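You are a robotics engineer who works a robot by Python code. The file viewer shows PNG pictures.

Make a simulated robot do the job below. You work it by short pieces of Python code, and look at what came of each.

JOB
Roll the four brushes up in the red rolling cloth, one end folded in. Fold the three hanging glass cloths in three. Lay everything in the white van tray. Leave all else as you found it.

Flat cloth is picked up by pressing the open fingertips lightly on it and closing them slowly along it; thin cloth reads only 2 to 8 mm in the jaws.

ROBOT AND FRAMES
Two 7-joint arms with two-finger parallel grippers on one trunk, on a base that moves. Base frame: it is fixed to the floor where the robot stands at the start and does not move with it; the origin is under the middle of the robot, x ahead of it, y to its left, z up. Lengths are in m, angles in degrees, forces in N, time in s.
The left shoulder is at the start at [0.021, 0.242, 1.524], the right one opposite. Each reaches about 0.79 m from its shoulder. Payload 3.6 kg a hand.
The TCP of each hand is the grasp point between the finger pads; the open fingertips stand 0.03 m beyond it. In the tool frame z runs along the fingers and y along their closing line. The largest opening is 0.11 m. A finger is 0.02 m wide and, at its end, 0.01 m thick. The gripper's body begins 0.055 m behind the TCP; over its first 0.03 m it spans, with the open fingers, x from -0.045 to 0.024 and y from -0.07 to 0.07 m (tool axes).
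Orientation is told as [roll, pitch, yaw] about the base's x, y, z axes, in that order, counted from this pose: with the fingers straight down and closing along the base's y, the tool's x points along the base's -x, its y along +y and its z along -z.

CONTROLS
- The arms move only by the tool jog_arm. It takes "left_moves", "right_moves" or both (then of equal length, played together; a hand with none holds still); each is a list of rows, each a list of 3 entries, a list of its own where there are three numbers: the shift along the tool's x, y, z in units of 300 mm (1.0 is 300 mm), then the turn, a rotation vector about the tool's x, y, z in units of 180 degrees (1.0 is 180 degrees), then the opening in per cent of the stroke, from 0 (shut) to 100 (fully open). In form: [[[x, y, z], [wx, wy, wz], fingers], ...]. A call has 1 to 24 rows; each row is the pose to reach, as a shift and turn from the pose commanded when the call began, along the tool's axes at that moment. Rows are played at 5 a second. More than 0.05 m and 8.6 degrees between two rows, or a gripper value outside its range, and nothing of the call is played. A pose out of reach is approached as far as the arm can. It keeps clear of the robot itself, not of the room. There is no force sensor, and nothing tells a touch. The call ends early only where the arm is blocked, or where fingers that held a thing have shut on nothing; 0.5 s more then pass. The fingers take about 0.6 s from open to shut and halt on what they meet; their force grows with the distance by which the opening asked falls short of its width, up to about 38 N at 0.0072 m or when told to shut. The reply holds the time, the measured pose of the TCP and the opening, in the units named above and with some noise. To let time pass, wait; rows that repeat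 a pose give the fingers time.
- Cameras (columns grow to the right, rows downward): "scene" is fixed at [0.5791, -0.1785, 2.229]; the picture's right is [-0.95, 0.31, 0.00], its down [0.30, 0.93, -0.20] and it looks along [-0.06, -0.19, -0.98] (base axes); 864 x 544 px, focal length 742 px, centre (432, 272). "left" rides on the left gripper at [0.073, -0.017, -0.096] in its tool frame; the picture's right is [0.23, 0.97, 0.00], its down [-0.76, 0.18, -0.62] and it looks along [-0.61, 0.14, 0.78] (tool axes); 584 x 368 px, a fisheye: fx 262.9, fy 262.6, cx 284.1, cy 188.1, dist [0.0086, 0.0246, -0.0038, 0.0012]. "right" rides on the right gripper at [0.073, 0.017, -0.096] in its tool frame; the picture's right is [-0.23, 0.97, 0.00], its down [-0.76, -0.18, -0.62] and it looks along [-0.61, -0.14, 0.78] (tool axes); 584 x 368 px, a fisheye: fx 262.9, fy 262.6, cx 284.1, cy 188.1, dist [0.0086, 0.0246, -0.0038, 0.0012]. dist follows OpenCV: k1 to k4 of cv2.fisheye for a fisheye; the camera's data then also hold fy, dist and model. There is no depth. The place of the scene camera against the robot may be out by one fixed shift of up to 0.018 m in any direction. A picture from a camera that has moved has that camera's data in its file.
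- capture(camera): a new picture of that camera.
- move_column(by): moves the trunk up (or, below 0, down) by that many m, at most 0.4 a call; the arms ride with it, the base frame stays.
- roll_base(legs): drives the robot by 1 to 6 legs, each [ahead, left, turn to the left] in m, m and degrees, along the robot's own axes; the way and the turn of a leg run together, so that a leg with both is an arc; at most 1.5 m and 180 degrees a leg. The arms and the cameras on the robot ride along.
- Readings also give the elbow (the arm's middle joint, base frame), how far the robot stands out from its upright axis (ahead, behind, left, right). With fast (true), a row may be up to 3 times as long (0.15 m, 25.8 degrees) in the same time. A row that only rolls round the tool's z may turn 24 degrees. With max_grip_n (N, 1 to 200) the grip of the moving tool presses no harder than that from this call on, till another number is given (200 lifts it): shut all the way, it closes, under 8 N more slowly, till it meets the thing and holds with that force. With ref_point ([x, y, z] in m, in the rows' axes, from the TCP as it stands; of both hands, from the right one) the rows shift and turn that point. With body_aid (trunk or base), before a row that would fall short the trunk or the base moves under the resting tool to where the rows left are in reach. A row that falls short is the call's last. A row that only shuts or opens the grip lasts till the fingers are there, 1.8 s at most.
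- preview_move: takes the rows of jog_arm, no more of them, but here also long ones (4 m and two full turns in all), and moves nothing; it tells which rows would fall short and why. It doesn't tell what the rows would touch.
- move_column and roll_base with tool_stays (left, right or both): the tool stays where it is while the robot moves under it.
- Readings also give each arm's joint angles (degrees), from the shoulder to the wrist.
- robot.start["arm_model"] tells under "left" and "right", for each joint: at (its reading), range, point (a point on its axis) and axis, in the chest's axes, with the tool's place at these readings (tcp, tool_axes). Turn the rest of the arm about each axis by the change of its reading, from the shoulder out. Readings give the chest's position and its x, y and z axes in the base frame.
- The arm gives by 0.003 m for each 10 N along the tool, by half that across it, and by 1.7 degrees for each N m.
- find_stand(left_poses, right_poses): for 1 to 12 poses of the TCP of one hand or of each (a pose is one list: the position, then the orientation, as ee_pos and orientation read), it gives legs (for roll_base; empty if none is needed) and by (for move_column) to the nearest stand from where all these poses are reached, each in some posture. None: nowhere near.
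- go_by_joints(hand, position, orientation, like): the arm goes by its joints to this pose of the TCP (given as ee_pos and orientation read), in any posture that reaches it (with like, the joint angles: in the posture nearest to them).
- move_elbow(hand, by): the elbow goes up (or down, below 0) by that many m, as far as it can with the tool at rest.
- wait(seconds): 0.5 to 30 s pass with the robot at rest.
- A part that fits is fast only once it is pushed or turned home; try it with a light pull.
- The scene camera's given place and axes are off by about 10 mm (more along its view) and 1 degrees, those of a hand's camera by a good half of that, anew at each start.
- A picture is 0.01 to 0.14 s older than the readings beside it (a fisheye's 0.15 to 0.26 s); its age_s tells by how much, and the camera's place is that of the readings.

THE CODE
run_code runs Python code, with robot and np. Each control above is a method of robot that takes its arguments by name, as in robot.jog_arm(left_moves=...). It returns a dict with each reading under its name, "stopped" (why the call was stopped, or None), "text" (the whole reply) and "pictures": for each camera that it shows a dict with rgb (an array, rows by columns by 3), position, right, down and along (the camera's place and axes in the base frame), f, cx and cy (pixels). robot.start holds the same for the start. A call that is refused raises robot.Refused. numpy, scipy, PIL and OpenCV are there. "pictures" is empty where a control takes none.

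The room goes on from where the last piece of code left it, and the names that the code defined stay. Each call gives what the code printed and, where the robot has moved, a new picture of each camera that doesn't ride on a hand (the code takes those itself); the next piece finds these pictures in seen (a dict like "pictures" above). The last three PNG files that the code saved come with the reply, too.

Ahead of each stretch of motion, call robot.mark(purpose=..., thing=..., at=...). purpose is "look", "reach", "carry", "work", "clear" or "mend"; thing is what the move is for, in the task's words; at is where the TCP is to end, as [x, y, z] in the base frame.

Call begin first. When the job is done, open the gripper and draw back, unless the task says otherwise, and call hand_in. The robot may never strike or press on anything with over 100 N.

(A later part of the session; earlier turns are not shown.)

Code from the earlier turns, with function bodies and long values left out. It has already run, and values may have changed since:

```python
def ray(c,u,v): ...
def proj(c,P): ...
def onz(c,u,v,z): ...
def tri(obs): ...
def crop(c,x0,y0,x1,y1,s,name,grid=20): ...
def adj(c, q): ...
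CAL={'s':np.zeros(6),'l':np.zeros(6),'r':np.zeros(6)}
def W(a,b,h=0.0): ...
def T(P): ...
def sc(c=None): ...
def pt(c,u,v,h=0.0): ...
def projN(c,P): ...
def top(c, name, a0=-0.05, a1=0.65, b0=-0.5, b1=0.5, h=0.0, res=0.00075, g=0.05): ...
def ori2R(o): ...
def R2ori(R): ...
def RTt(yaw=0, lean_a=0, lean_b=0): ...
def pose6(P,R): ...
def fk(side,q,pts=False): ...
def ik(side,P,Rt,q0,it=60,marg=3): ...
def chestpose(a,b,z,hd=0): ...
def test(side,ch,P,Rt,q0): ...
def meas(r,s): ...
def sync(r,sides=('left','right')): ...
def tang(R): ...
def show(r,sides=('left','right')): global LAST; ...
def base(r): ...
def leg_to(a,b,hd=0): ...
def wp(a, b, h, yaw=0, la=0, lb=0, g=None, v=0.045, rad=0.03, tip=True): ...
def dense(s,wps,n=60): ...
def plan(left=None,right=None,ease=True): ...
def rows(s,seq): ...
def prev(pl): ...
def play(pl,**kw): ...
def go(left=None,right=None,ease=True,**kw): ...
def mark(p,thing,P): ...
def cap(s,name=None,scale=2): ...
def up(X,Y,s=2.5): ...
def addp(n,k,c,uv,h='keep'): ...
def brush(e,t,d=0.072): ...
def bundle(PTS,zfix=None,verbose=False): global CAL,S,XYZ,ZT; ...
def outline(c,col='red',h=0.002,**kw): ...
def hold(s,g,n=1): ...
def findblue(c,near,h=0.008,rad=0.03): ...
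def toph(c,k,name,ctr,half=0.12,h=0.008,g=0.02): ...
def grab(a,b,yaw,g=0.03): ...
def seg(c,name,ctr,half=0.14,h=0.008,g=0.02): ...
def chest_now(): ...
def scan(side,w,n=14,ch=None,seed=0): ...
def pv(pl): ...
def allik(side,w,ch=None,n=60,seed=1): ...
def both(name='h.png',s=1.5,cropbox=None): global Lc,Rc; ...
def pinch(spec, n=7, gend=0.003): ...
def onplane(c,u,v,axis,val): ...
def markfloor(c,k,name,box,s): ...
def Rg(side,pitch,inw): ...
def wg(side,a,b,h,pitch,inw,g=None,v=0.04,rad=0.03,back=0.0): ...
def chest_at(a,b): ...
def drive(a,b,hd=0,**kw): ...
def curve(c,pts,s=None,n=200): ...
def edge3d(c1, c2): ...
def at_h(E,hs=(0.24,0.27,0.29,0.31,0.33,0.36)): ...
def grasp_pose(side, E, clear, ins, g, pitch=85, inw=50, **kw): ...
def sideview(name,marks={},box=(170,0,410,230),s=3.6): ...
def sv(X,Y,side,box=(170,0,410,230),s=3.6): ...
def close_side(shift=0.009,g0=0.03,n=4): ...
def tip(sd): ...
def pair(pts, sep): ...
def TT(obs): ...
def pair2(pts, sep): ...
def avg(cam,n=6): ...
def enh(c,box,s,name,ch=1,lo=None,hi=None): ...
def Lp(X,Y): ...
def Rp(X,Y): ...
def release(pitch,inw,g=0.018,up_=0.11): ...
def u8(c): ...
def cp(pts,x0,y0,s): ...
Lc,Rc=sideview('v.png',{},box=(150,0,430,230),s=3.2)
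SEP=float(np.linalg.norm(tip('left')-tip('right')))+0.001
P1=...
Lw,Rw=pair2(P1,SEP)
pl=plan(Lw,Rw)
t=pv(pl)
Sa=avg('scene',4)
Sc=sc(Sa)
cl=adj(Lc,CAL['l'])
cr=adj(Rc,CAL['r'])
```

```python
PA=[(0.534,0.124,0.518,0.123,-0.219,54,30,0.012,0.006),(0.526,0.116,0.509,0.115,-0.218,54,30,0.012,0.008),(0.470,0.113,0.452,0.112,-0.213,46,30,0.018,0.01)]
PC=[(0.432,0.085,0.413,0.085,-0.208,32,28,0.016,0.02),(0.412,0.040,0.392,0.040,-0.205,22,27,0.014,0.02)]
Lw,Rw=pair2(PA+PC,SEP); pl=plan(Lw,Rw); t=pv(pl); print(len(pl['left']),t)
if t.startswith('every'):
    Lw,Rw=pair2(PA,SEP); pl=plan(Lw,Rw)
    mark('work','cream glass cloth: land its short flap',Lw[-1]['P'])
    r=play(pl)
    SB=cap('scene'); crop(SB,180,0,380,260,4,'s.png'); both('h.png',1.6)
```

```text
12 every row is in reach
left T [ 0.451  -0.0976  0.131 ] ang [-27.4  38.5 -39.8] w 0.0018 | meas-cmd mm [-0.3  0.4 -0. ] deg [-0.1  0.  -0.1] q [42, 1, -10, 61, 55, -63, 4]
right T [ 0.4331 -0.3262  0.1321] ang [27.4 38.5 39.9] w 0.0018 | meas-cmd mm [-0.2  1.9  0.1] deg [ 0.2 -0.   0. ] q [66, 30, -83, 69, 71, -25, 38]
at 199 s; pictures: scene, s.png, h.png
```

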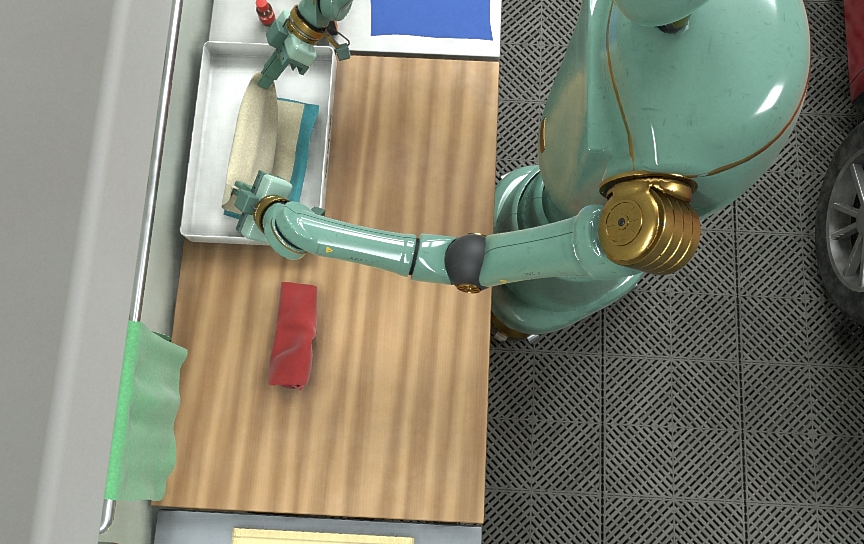

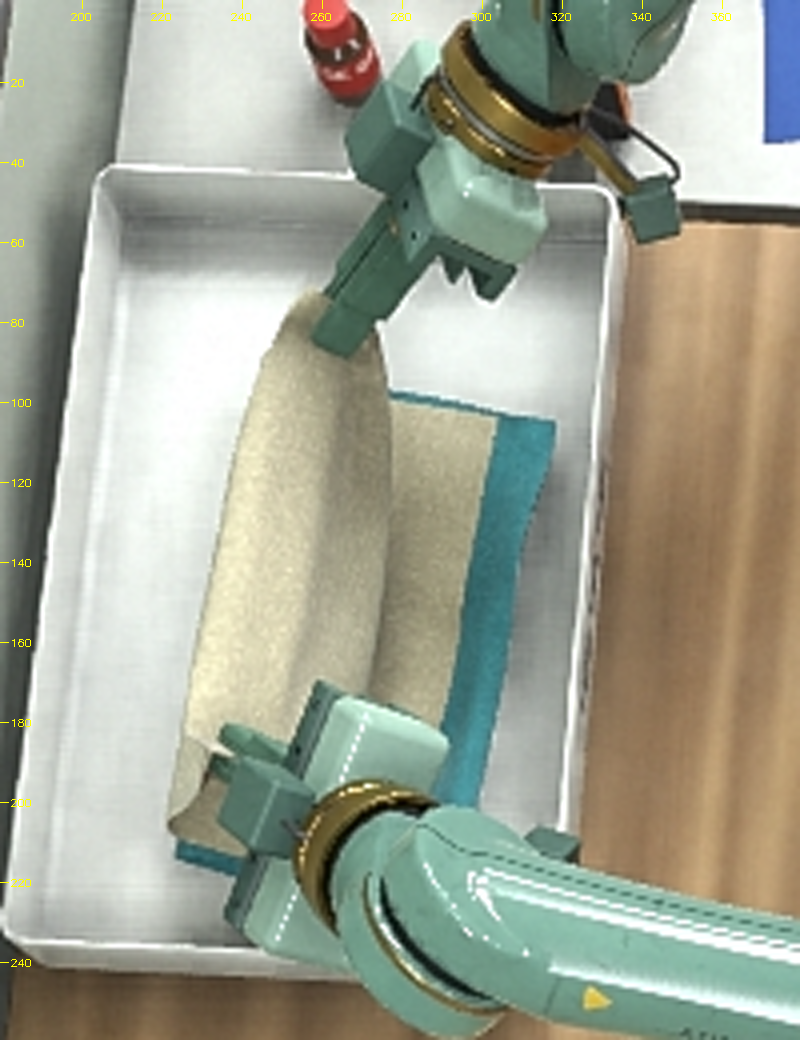

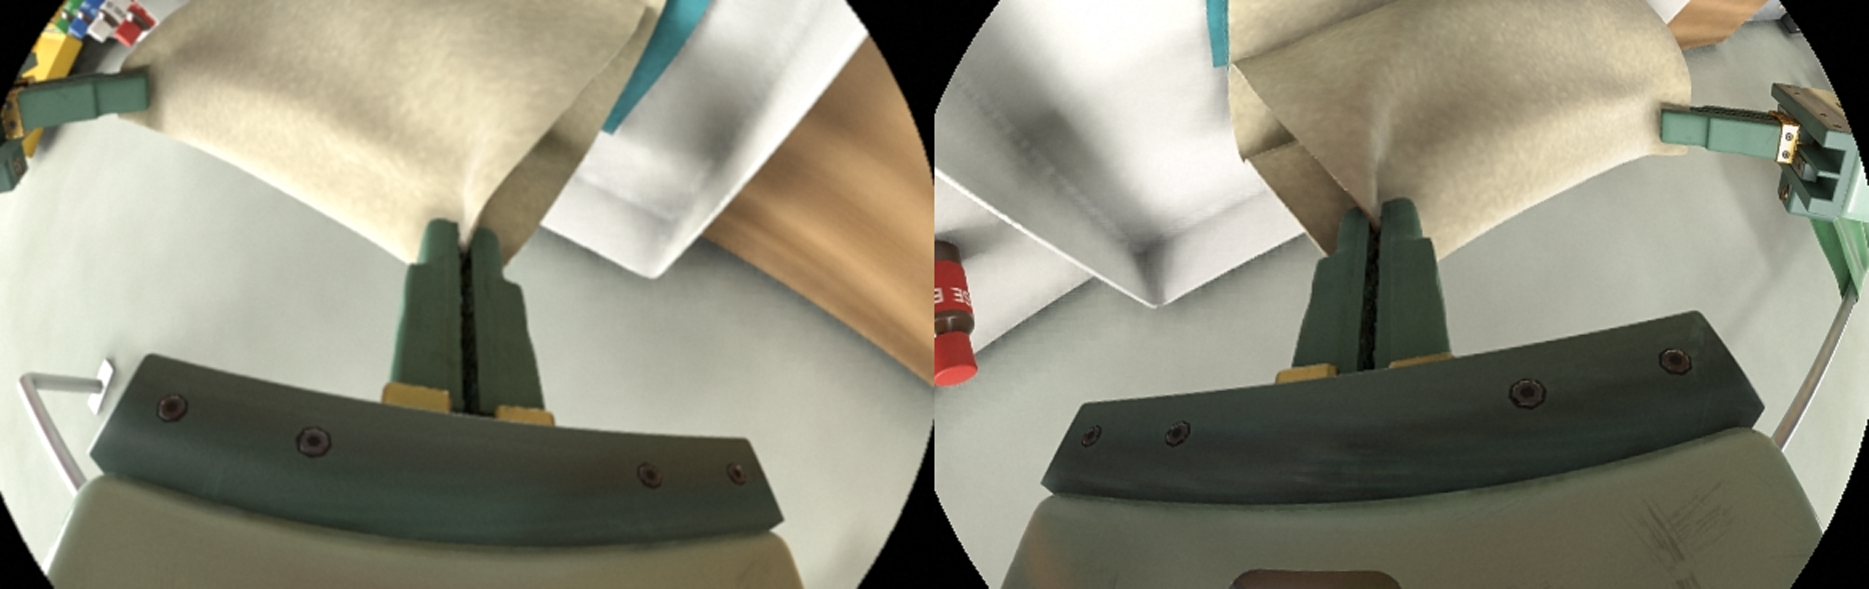

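```python
Sa=avg('scene',4); La=avg('left',4); Ra=avg('right',4)
crop(u8(La),290,0,450,170,7,'l.png',10); crop(u8(Ra),150,0,330,170,7,'r.png',10); crop(u8(Sa),210,60,330,230,6,'s.png',10)
Sc=sc(Sa); cl=adj(La,CAL['l']); cr=adj(Ra,CAL['r'])
for h in (0.015,0.022,0.03):
    P=pt(cr,*up(1231-934.4,65,1.6),h); print('s1R',np.round(P,4),round(np.linalg.norm(P-tip('right')),3),'edge',np.round(pt(cr,*up(1385-934.4,0,1.6),h),4))
    P=pt(cl,*up(647,5,1.6),h); print('   s1L',np.round(P,4),round(np.linalg.norm(P-tip('left')),3))
print('fold L',np.round(pt(Sc,221.5,206,0.03),4),'fold R',TT([(Sc,245,90),(cr,*up(1243-934.4,160,1.6))]))
```

```text
s1R [ 0.458  -0.3295  0.015 ] 0.101 edge [ 0.4444 -0.2554  0.015 ]
   s1L [ 0.431  -0.0879  0.015 ] 0.108
s1R [ 0.4509 -0.3311  0.022 ] 0.094 edge [ 0.438  -0.2608  0.022 ]
   s1L [ 0.4257 -0.0867  0.022 ] 0.105
s1R [ 0.4428 -0.3329  0.03  ] 0.087 edge [ 0.4307 -0.267   0.03  ]
   s1L [ 0.4195 -0.0853  0.03  ] 0.101
fold L [ 0.5196 -0.0999  0.03  ] fold R (array([ 0.4991, -0.3369,  0.0375]), [0.0007, 0.0007])
at 199 s; pictures: l.png, r.png, s.png
```

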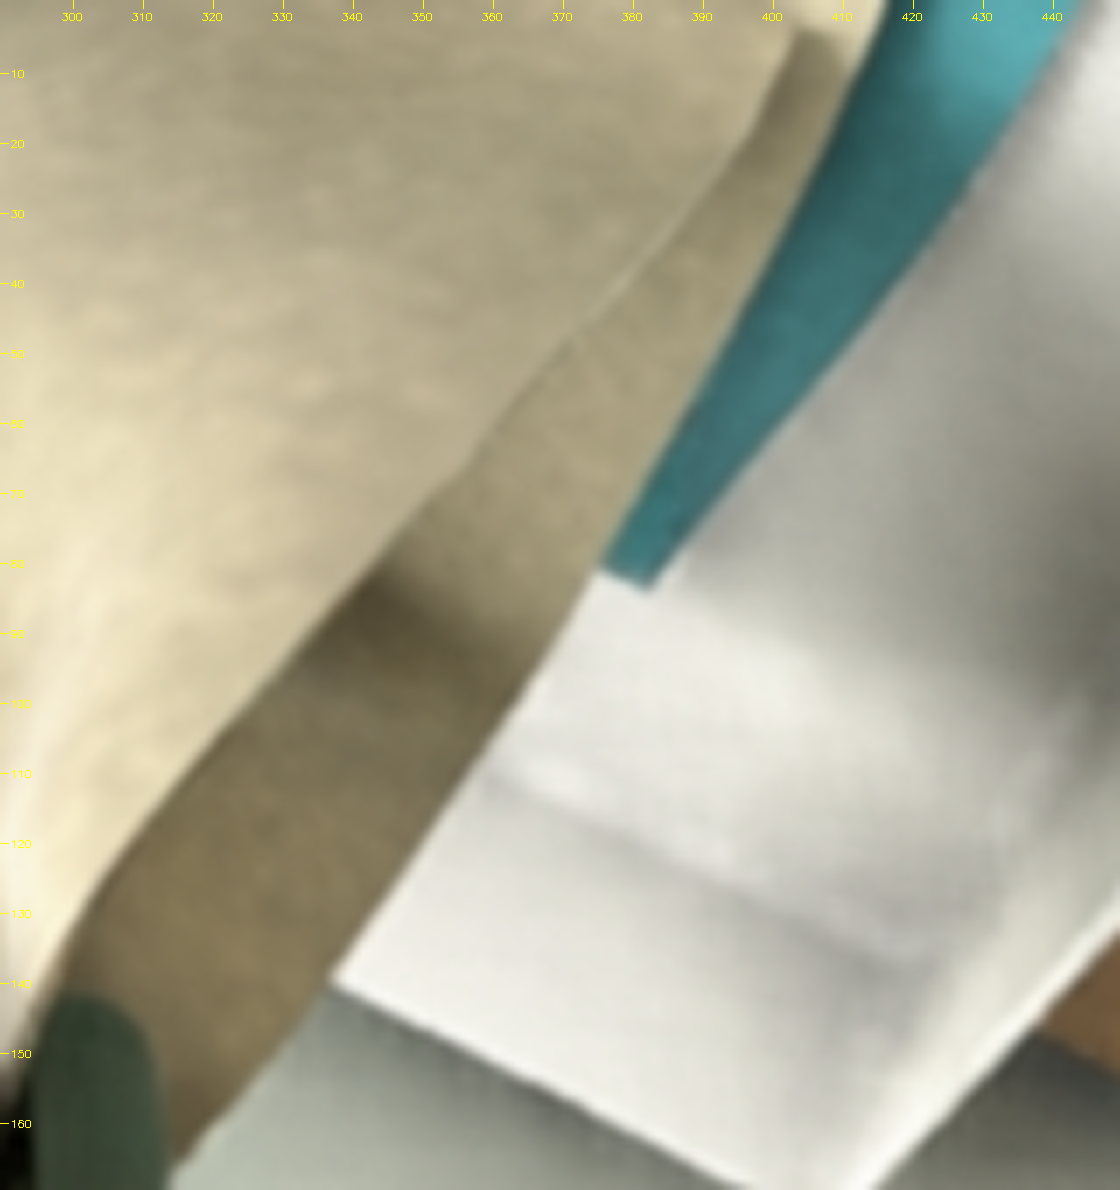

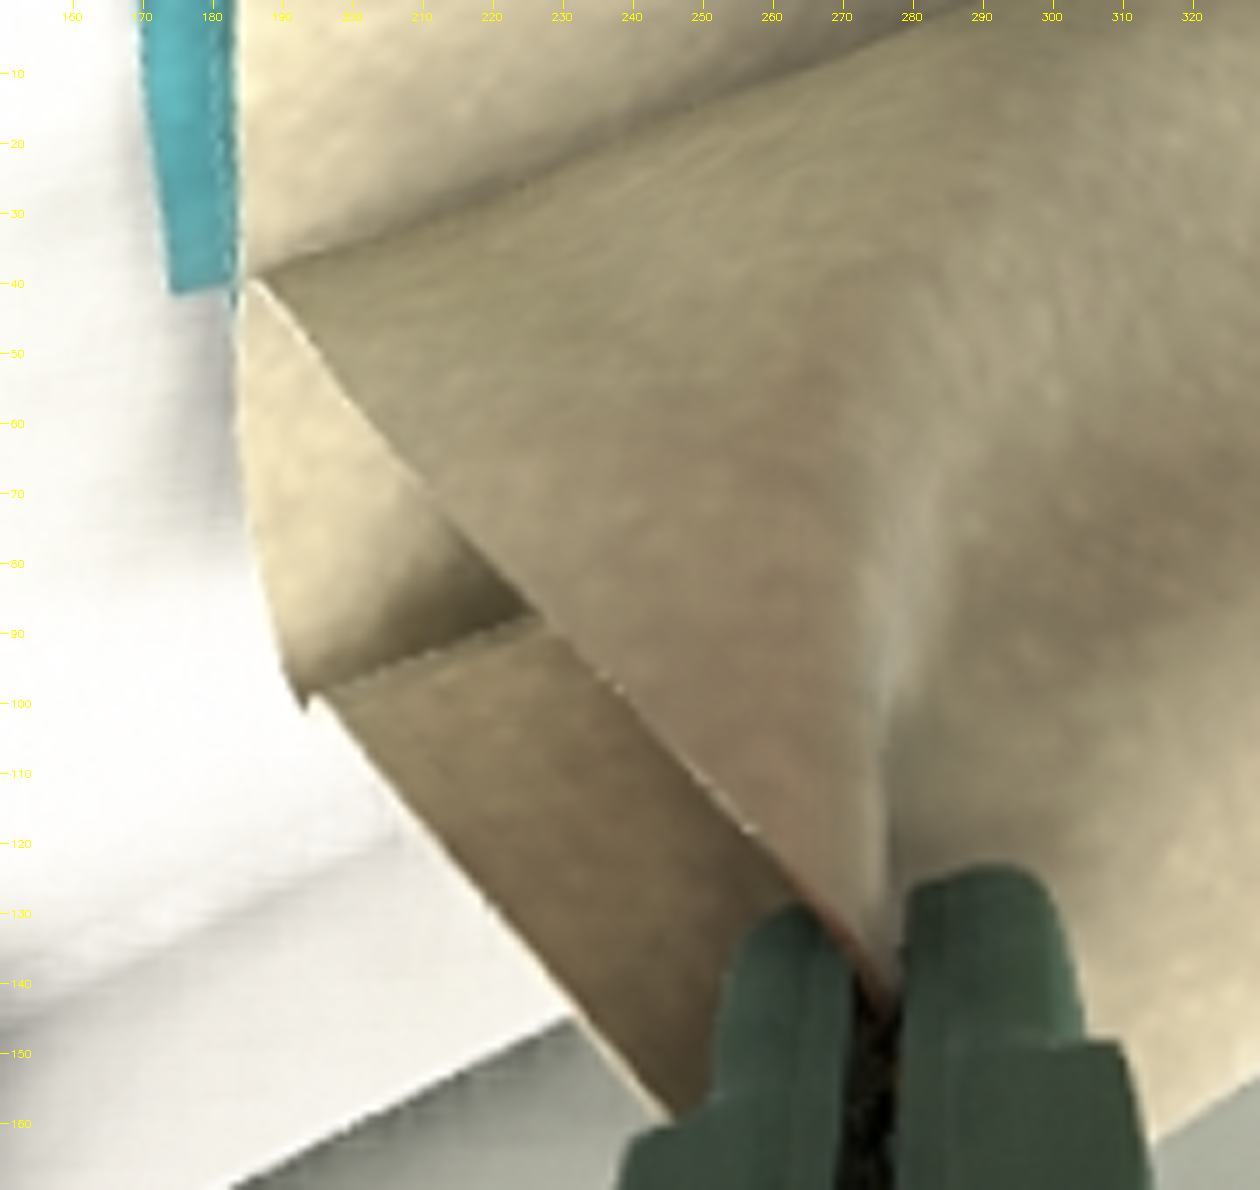

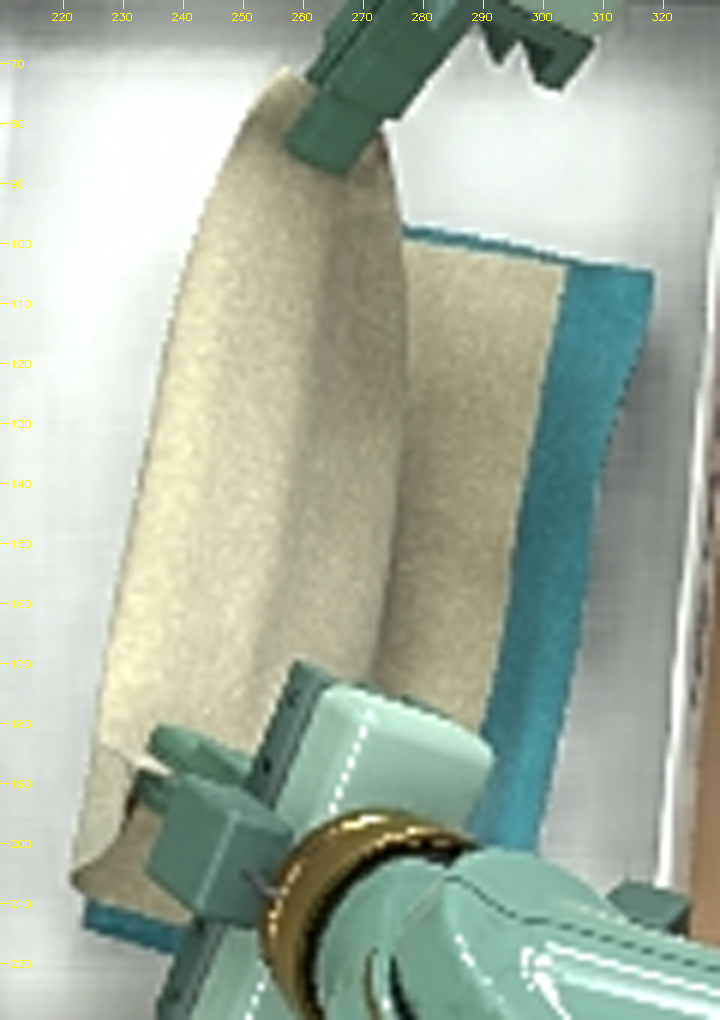

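```python
SEP0=SEP; SEP=SEP0-0.010
Lw,Rw=pair2([(0.490,0.140,0.473,0.139,-0.215,48,34,0.016,0.012),(0.517,0.140,0.500,0.139,-0.217,52,36,0.014,0.01)],SEP); pl=plan(Lw,Rw); t=pv(pl); print(len(pl['left']),t)
if t.startswith('every'):
    mark('mend','cream glass cloth: free its short flap',Lw[-1]['P'])
    r=play(pl)
    SB=cap('scene'); crop(SB,180,0,380,260,4,'s.png'); both('h.png',1.6)
```

```text
5 every row is in reach
left T [ 0.4977 -0.104   0.1546] ang [-36.9  39.7 -49.7] w 0.0018 | meas-cmd mm [-0.2  0.3 -0.3] deg [-0.1 -0.   0.1] q [54, 0, -6, 39, 67, -54, -20]
right T [ 0.4803 -0.33    0.1562] ang [36.7 39.7 49.2] w 0.0018 | meas-cmd mm [-0.6 -0.3  0.3] deg [-0.3  0.1 -0.2] q [65, 23, -71, 52, 106, -27, -8]
at 201 s; pictures: scene, s.png, h.png
```

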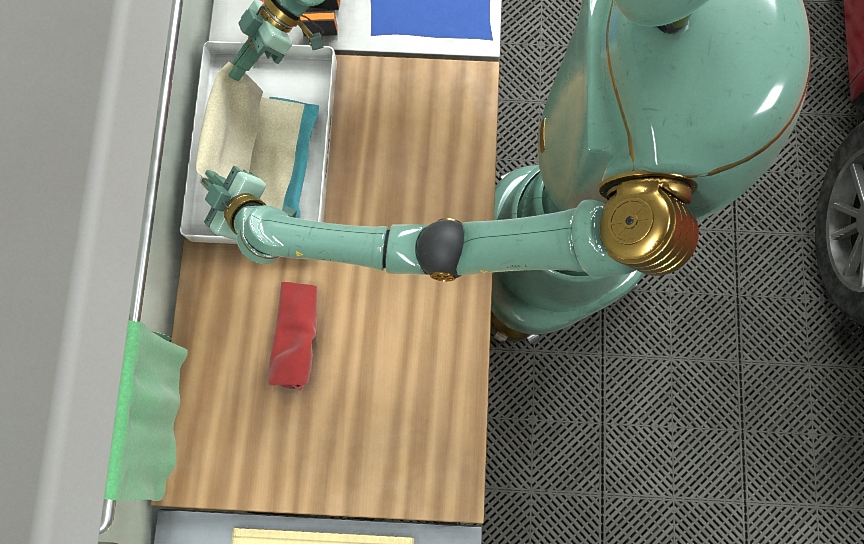

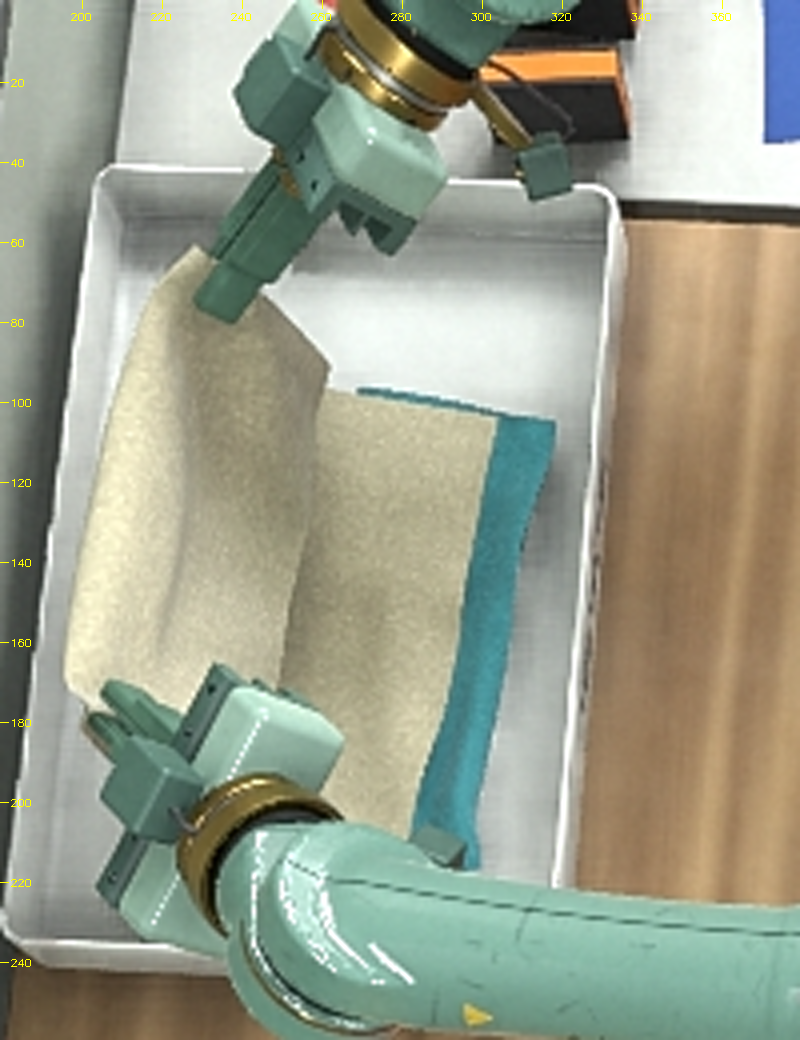

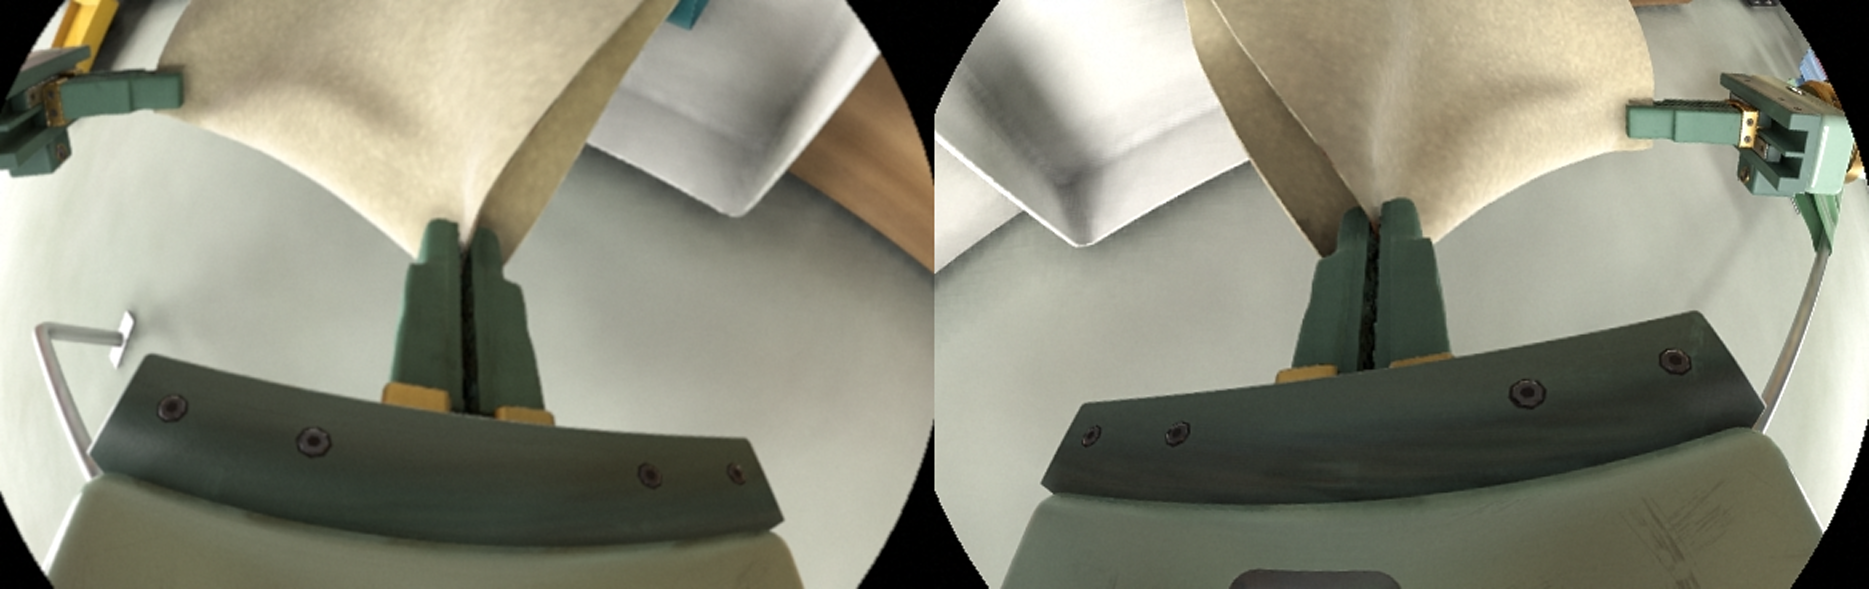

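```python
SEP=SEP0-0.002
PA=[(0.536,0.122,0.519,0.122,-0.219,54,31,0.012,0.006),(0.531,0.104,0.514,0.105,-0.218,54,30,0.010,0.008),(0.475,0.103,0.458,0.105,-0.213,44,30,0.016,0.02),(0.436,0.100,0.420,0.102,-0.209,34,29,0.016,0.01)]
Lw,Rw=pair2(PA,SEP); pl=plan(Lw,Rw); t=pv(pl); print(len(pl['left']),t)
if t.startswith('every'):
    mark('work','cream glass cloth: land its short flap',Lw[-1]['P'])
    r=play(pl)
    SB=cap('scene'); crop(SB,180,0,380,260,4,'s.png'); both('h.png',1.6)
```

```text
11 every row is in reach
left T [ 0.4215 -0.0952  0.121 ] ang [-18.5  29.3 -34. ] w 0.0018 | meas-cmd mm [ 0.2  0.2 -0.8] deg [-0.  -0.2 -0.3] q [41, 2, -10, 65, 56, -78, 18]
right T [ 0.4042 -0.322   0.1261] ang [18.  29.3 33.5] w 0.0018 | meas-cmd mm [-1.2  0.6  0.3] deg [-0.2 -0.  -0.1] q [73, 31, -92, 73, 84, -34, 45]
at 204 s; pictures: scene, s.png, h.png
```

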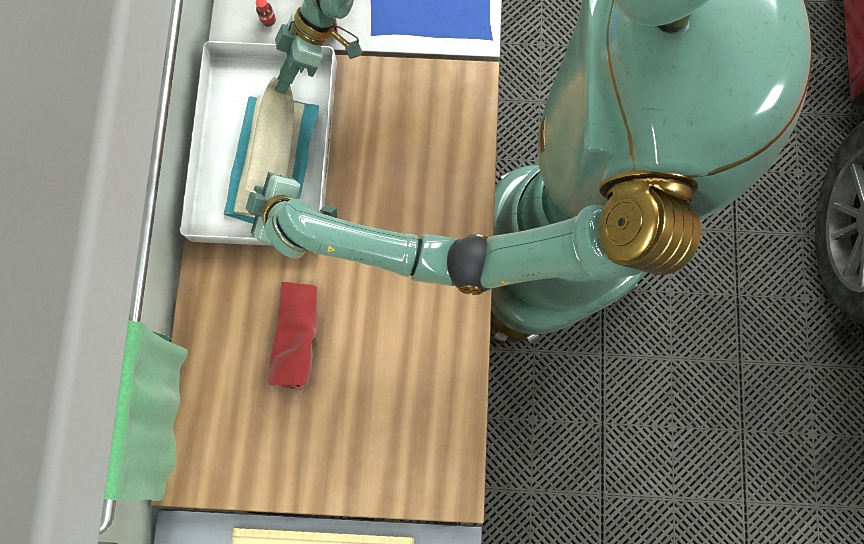

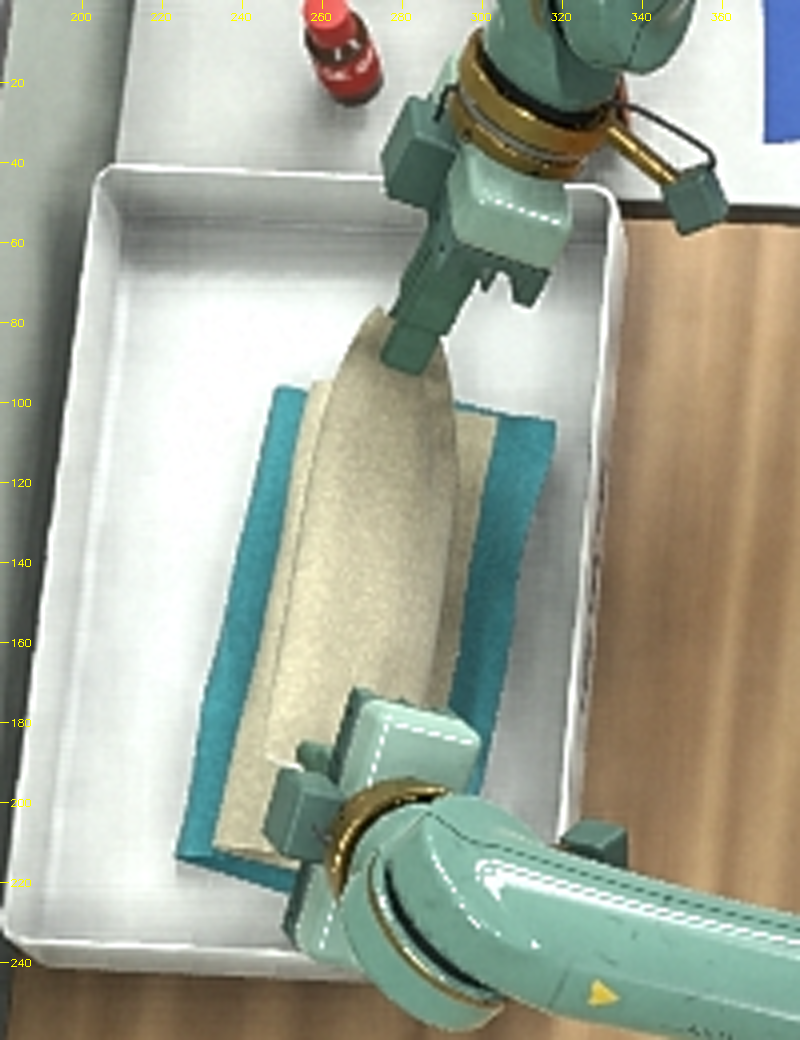

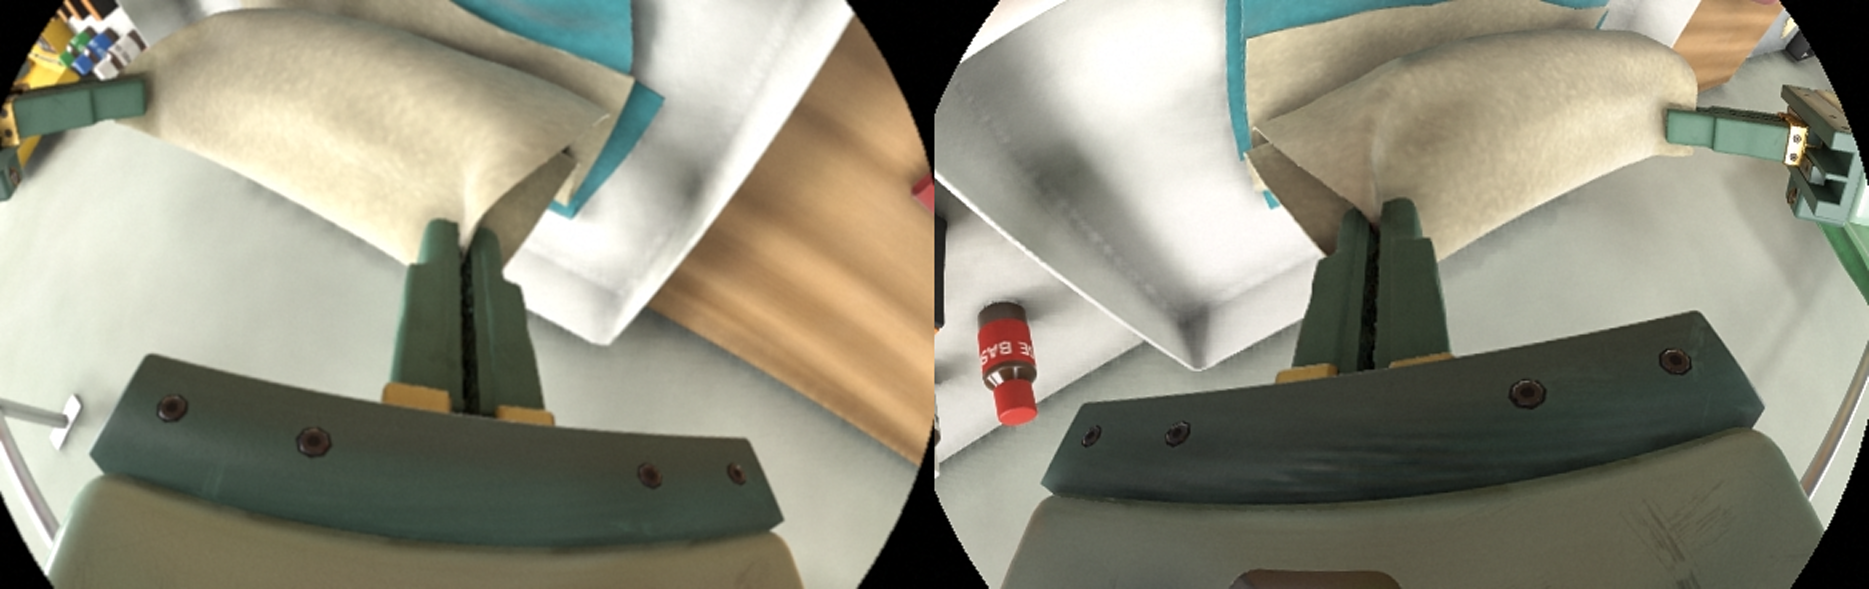

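```python
Sa=avg('scene',4); La=avg('left',4); Ra=avg('right',4)
crop(u8(La),280,10,440,180,7,'l.png',10); crop(u8(Ra),160,10,340,180,7,'r.png',10); crop(u8(Sa),210,60,330,230,6,'s.png',10)
Sc=sc(Sa); cl=adj(La,CAL['l']); cr=adj(Ra,CAL['r'])
for h in (0.015,0.022,0.03):
    P=pt(cr,*up(1254-934.4,128,1.6),h); print('s1R',np.round(P,4),round(np.linalg.norm(P-tip('right')),3),'edge',np.round(pt(cr,*up(1400-934.4,58,1.6),h),4))
    P=pt(cl,*up(612,114,1.6),h); print('   s1L',np.round(P,4),round(np.linalg.norm(P-tip('left')),3))
print('fold L',TT([(Sc,233,211),(cl,*up(566,207,1.6))]),'fold R',TT([(Sc,258,95),(cr,*up(1256-934.4,192,1.6))]))
print('s3 L',np.round(pt(cl,*up(636,79,1.6),0.02),4),'s3 R',np.round(pt(cr,*up(1246-934.4,40,1.6),0.022),4))
```

```text
s1R [ 0.4375 -0.3252  0.015 ] 0.092 edge [ 0.4234 -0.2457  0.015 ]
   s1L [ 0.4293 -0.0852  0.015 ] 0.089
s1R [ 0.4312 -0.3265  0.022 ] 0.085 edge [ 0.4177 -0.2506  0.022 ]
   s1L [ 0.4232 -0.0842  0.022 ] 0.083
s1R [ 0.4239 -0.328   0.03  ] 0.077 edge [ 0.4112 -0.2562  0.03  ]
   s1L [ 0.4164 -0.0831  0.03  ] 0.077
fold L (array([ 0.4996, -0.0939,  0.0198]), [0.0003, 0.0003]) fold R (array([ 0.4764, -0.3342,  0.021 ]), [0.0005, 0.0005])
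s3 L [ 0.4042 -0.0796  0.02  ] s3 R [ 0.3854 -0.3221  0.022 ]
at 204 s; pictures: l.png, r.png, s.png
```

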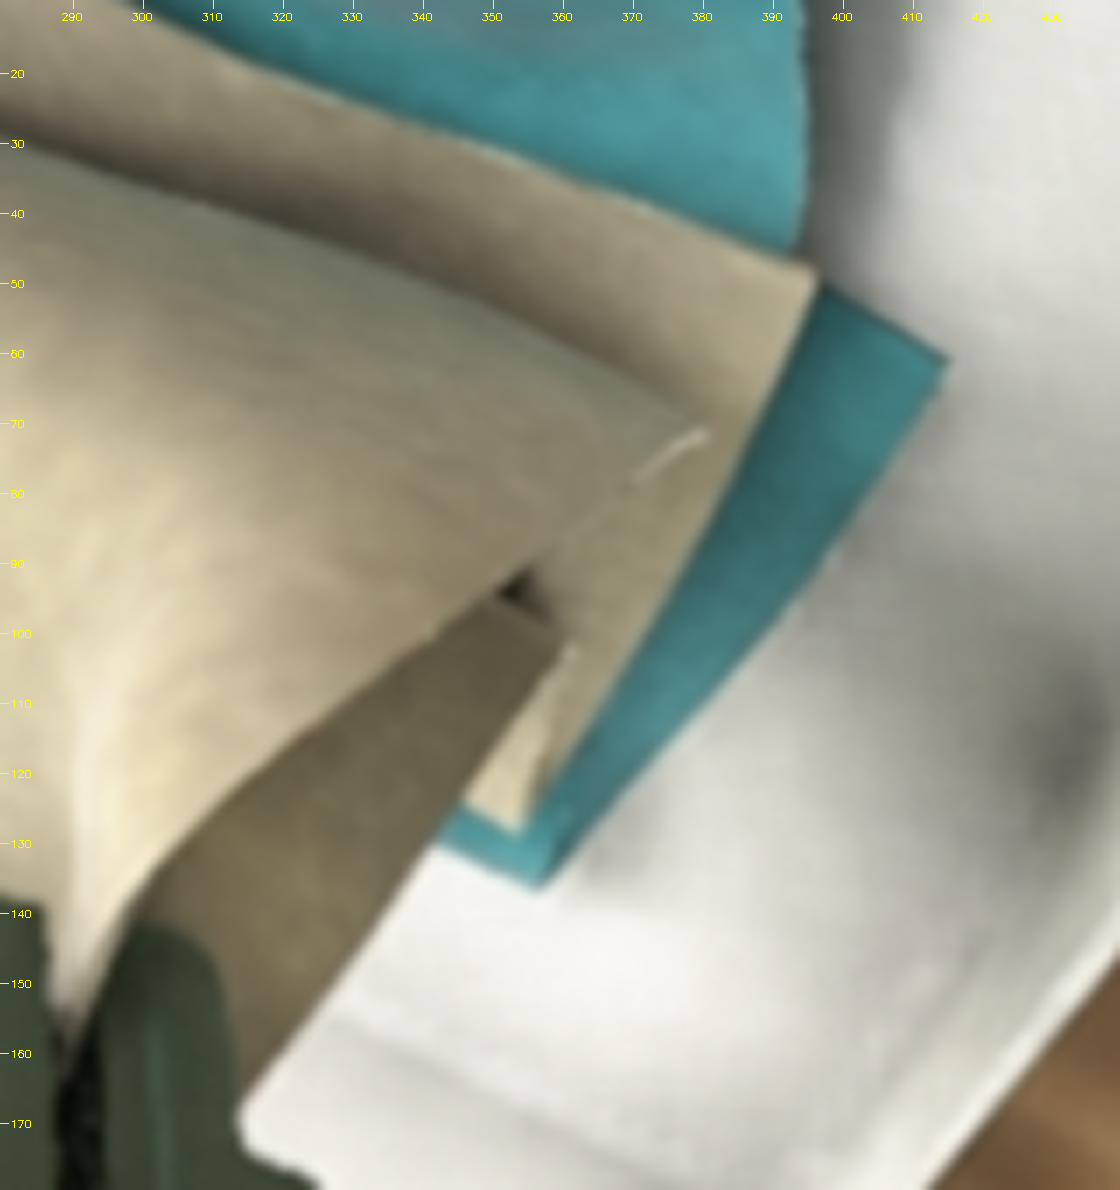

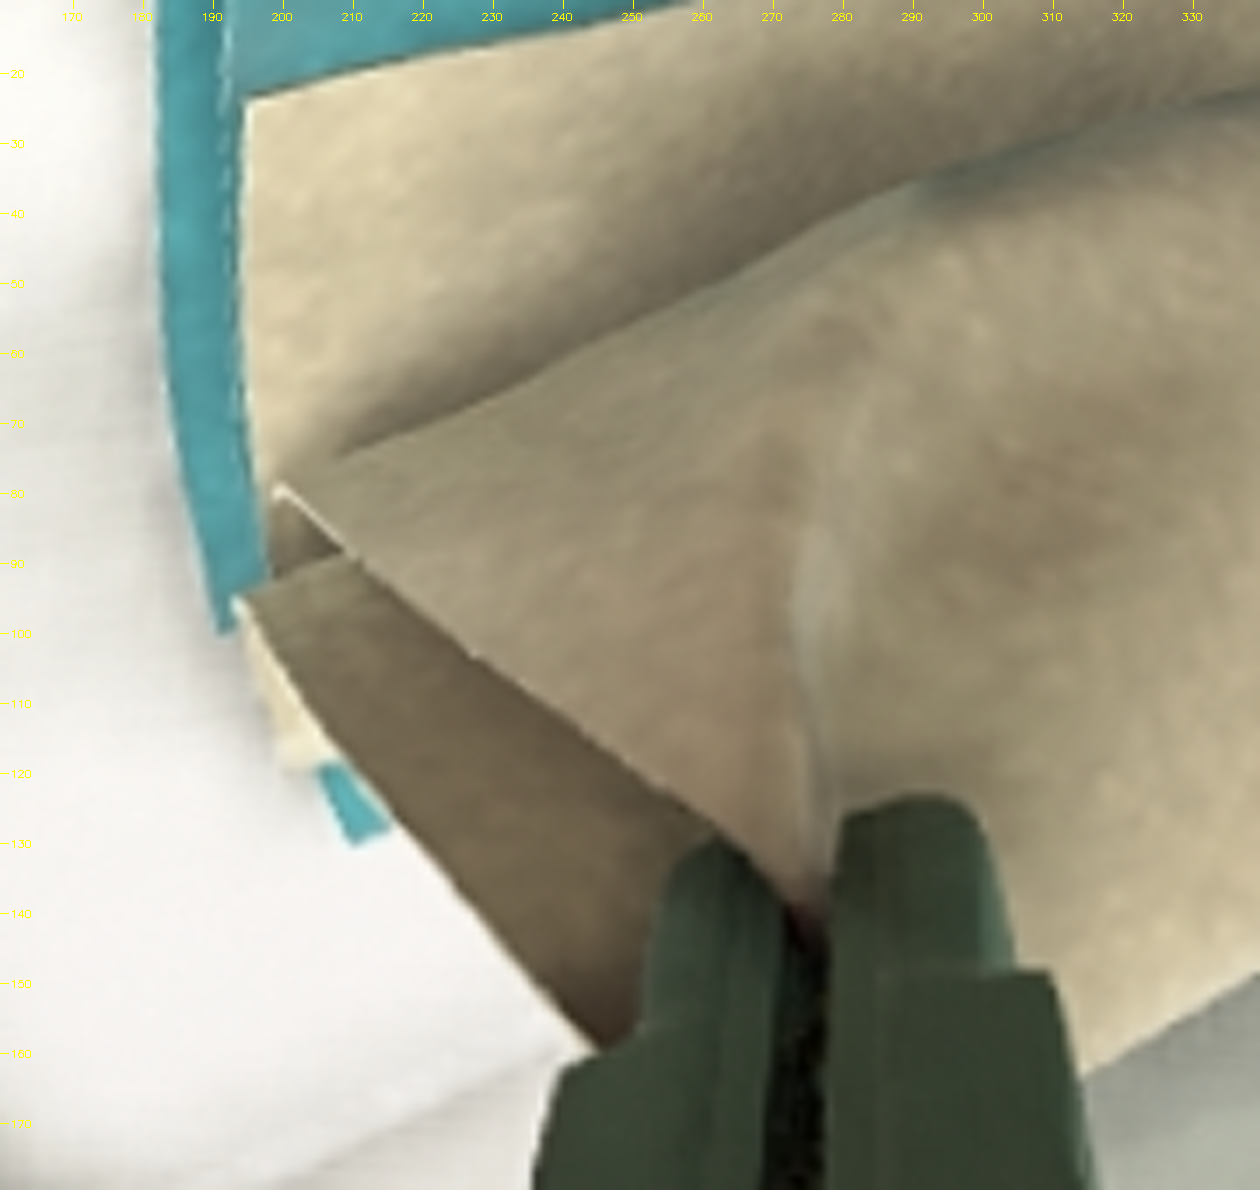

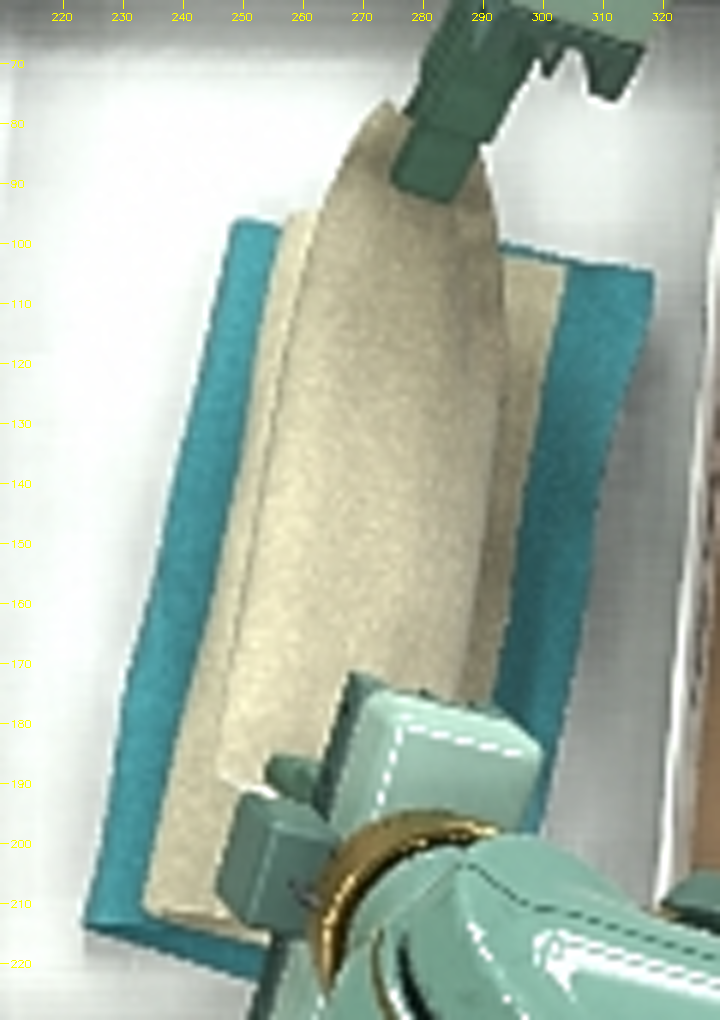

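```python
PA=[(0.470,0.142,0.453,0.142,-0.213,44,30,0.02,0.02),(0.524,0.133,0.507,0.132,-0.218,52,30,0.016,0.008),(0.490,0.113,0.472,0.114,-0.215,50,30,0.014,0.01),(0.474,0.088,0.458,0.090,-0.213,46,29,0.012,0.01)]
Lw,Rw=pair2(PA,SEP); pl=plan(Lw,Rw); t=pv(pl); print(len(pl['left']),t)
if t.startswith('every'):
    mark('mend','cream glass cloth: lay out again and tuck its short flap',Lw[-1]['P'])
    r=play(pl)
    SB=cap('scene'); crop(SB,180,0,380,260,4,'s.png'); both('h.png',1.6)
```

```text
12 every row is in reach
left T [ 0.4557 -0.0998  0.106 ] ang [-26.8  38.8 -38.7] w 0.0018 | meas-cmd mm [ 0.6 -0.5 -0.2] deg [ 0.   0.1 -0.2] q [43, 1, -11, 54, 54, -57, -1]
right T [ 0.4387 -0.3259  0.1102] ang [26.8 39.  38.5] w 0.0018 | meas-cmd mm [-0.5  0.8 -0. ] deg [-0.2 -0.1  0.1] q [68, 27, -90, 64, 72, -20, 38]
at 207 s; pictures: scene, s.png, h.png
```

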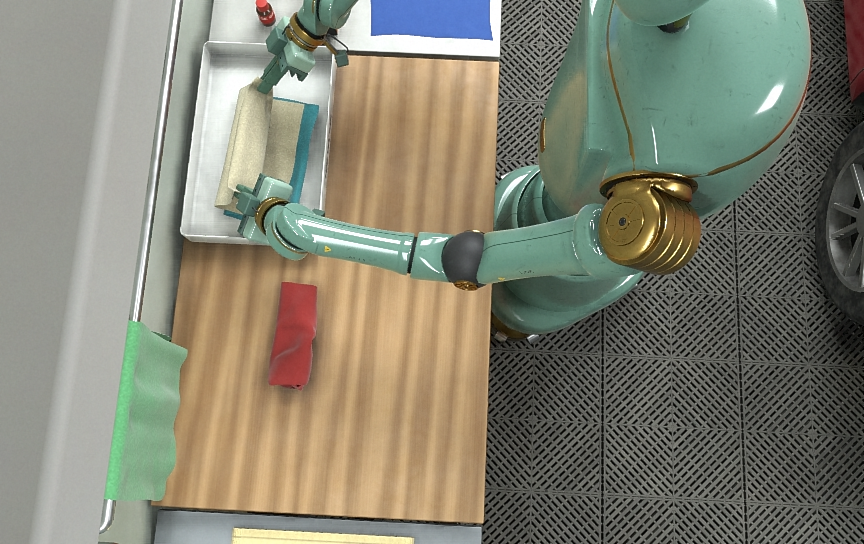

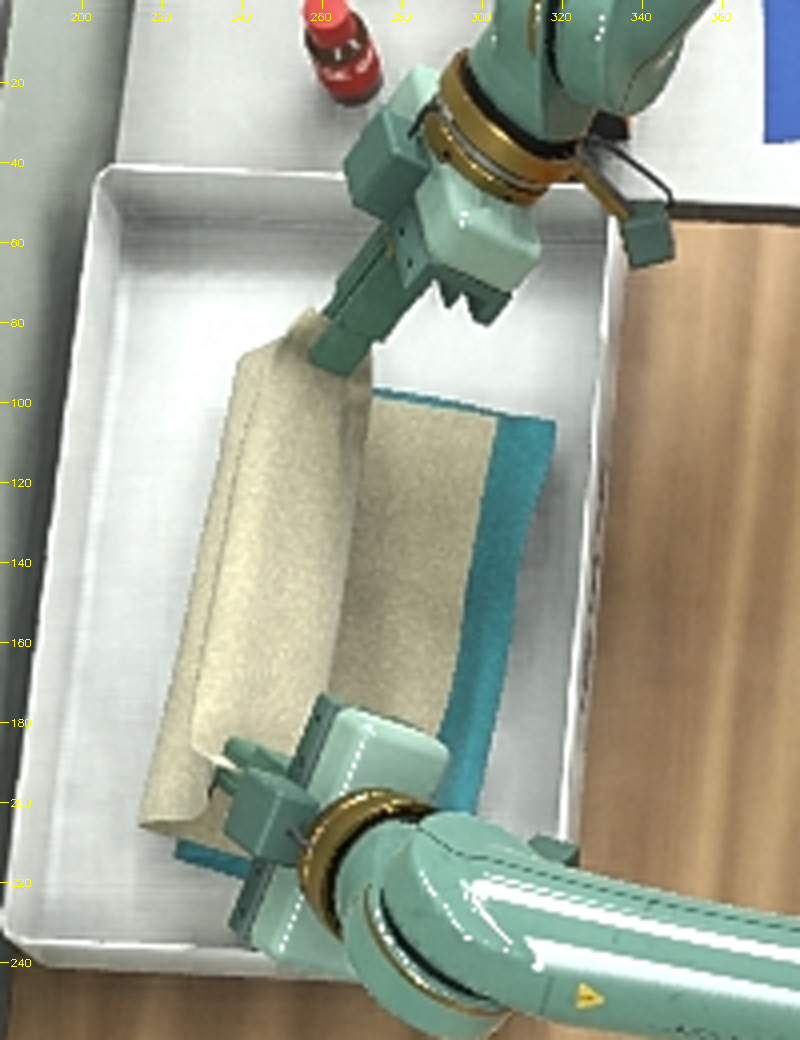

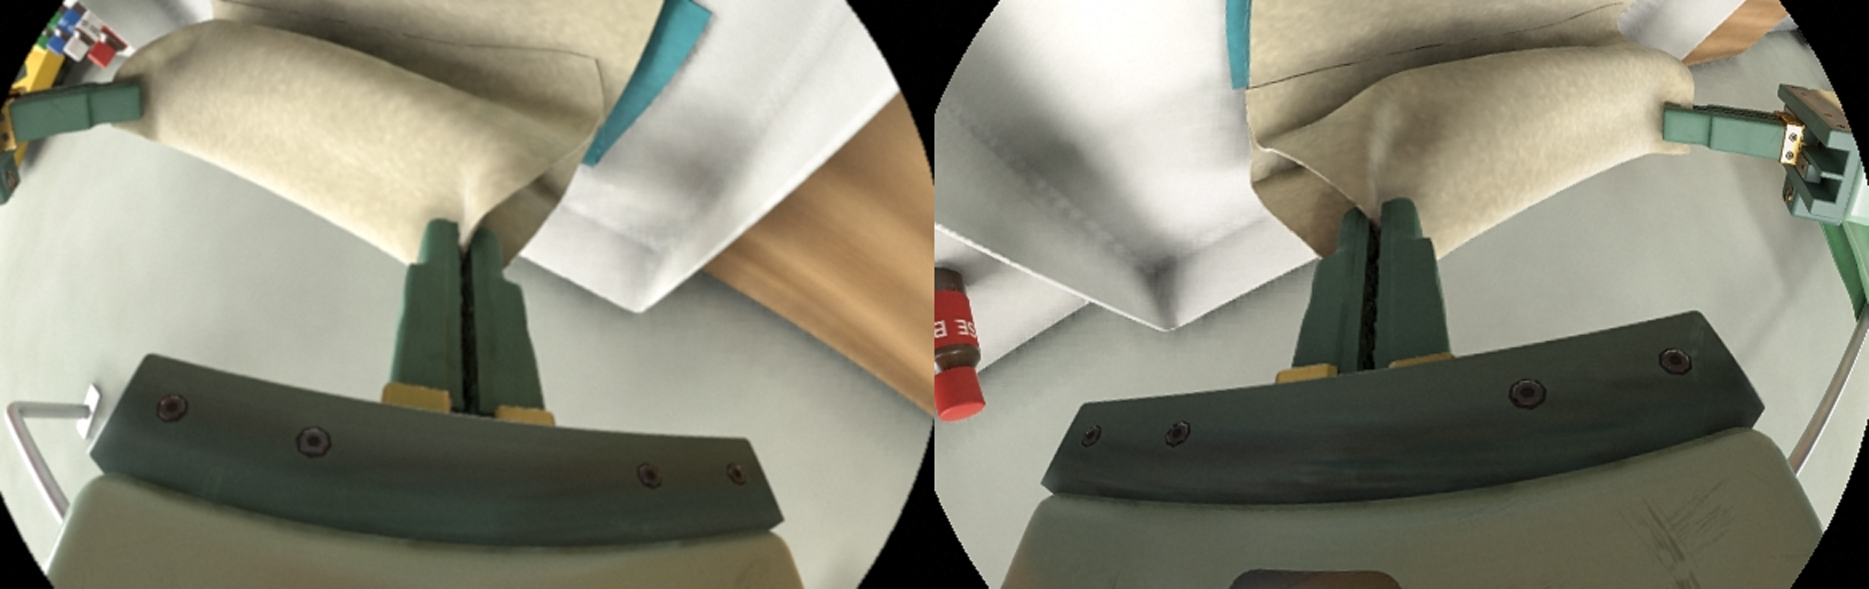

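```python
PC=[(0.428,0.074,0.411,0.075,-0.208,34,28,0.014,0.02),(0.402,0.052,0.385,0.053,-0.205,24,27,0.012,0.02)]
Lw,Rw=pair2(PC,SEP); pl=plan(Lw,Rw); t=pv(pl); print(len(pl['left']),t)
if t.startswith('every'):
    mark('work','cream glass cloth: fold the other two thirds over the first',Lw[-1]['P'])
    r=play(pl)
    SB=cap('scene'); seg(SB,'s.png',(0.45,-0.22),0.17,0.03); both('h.png',1.6)
```

```text
7 every row is in reach
left T [ 0.3911 -0.0922  0.0759] ang [-11.7  21.2 -29.3] w 0.0018 | meas-cmd mm [-0.   0.  -0.5] deg [-0.1 -0.1 -0.2] q [39, 0, -9, 63, 56, -85, 24]
right T [ 0.3732 -0.3169  0.0798] ang [11.5 21.  29.4] w 0.0018 | meas-cmd mm [-1.   0.8  0.4] deg [0.2 0.2 0.2] q [69, 28, -92, 70, 90, -41, 46]
at 209 s; pictures: scene, s.png, h.png
```

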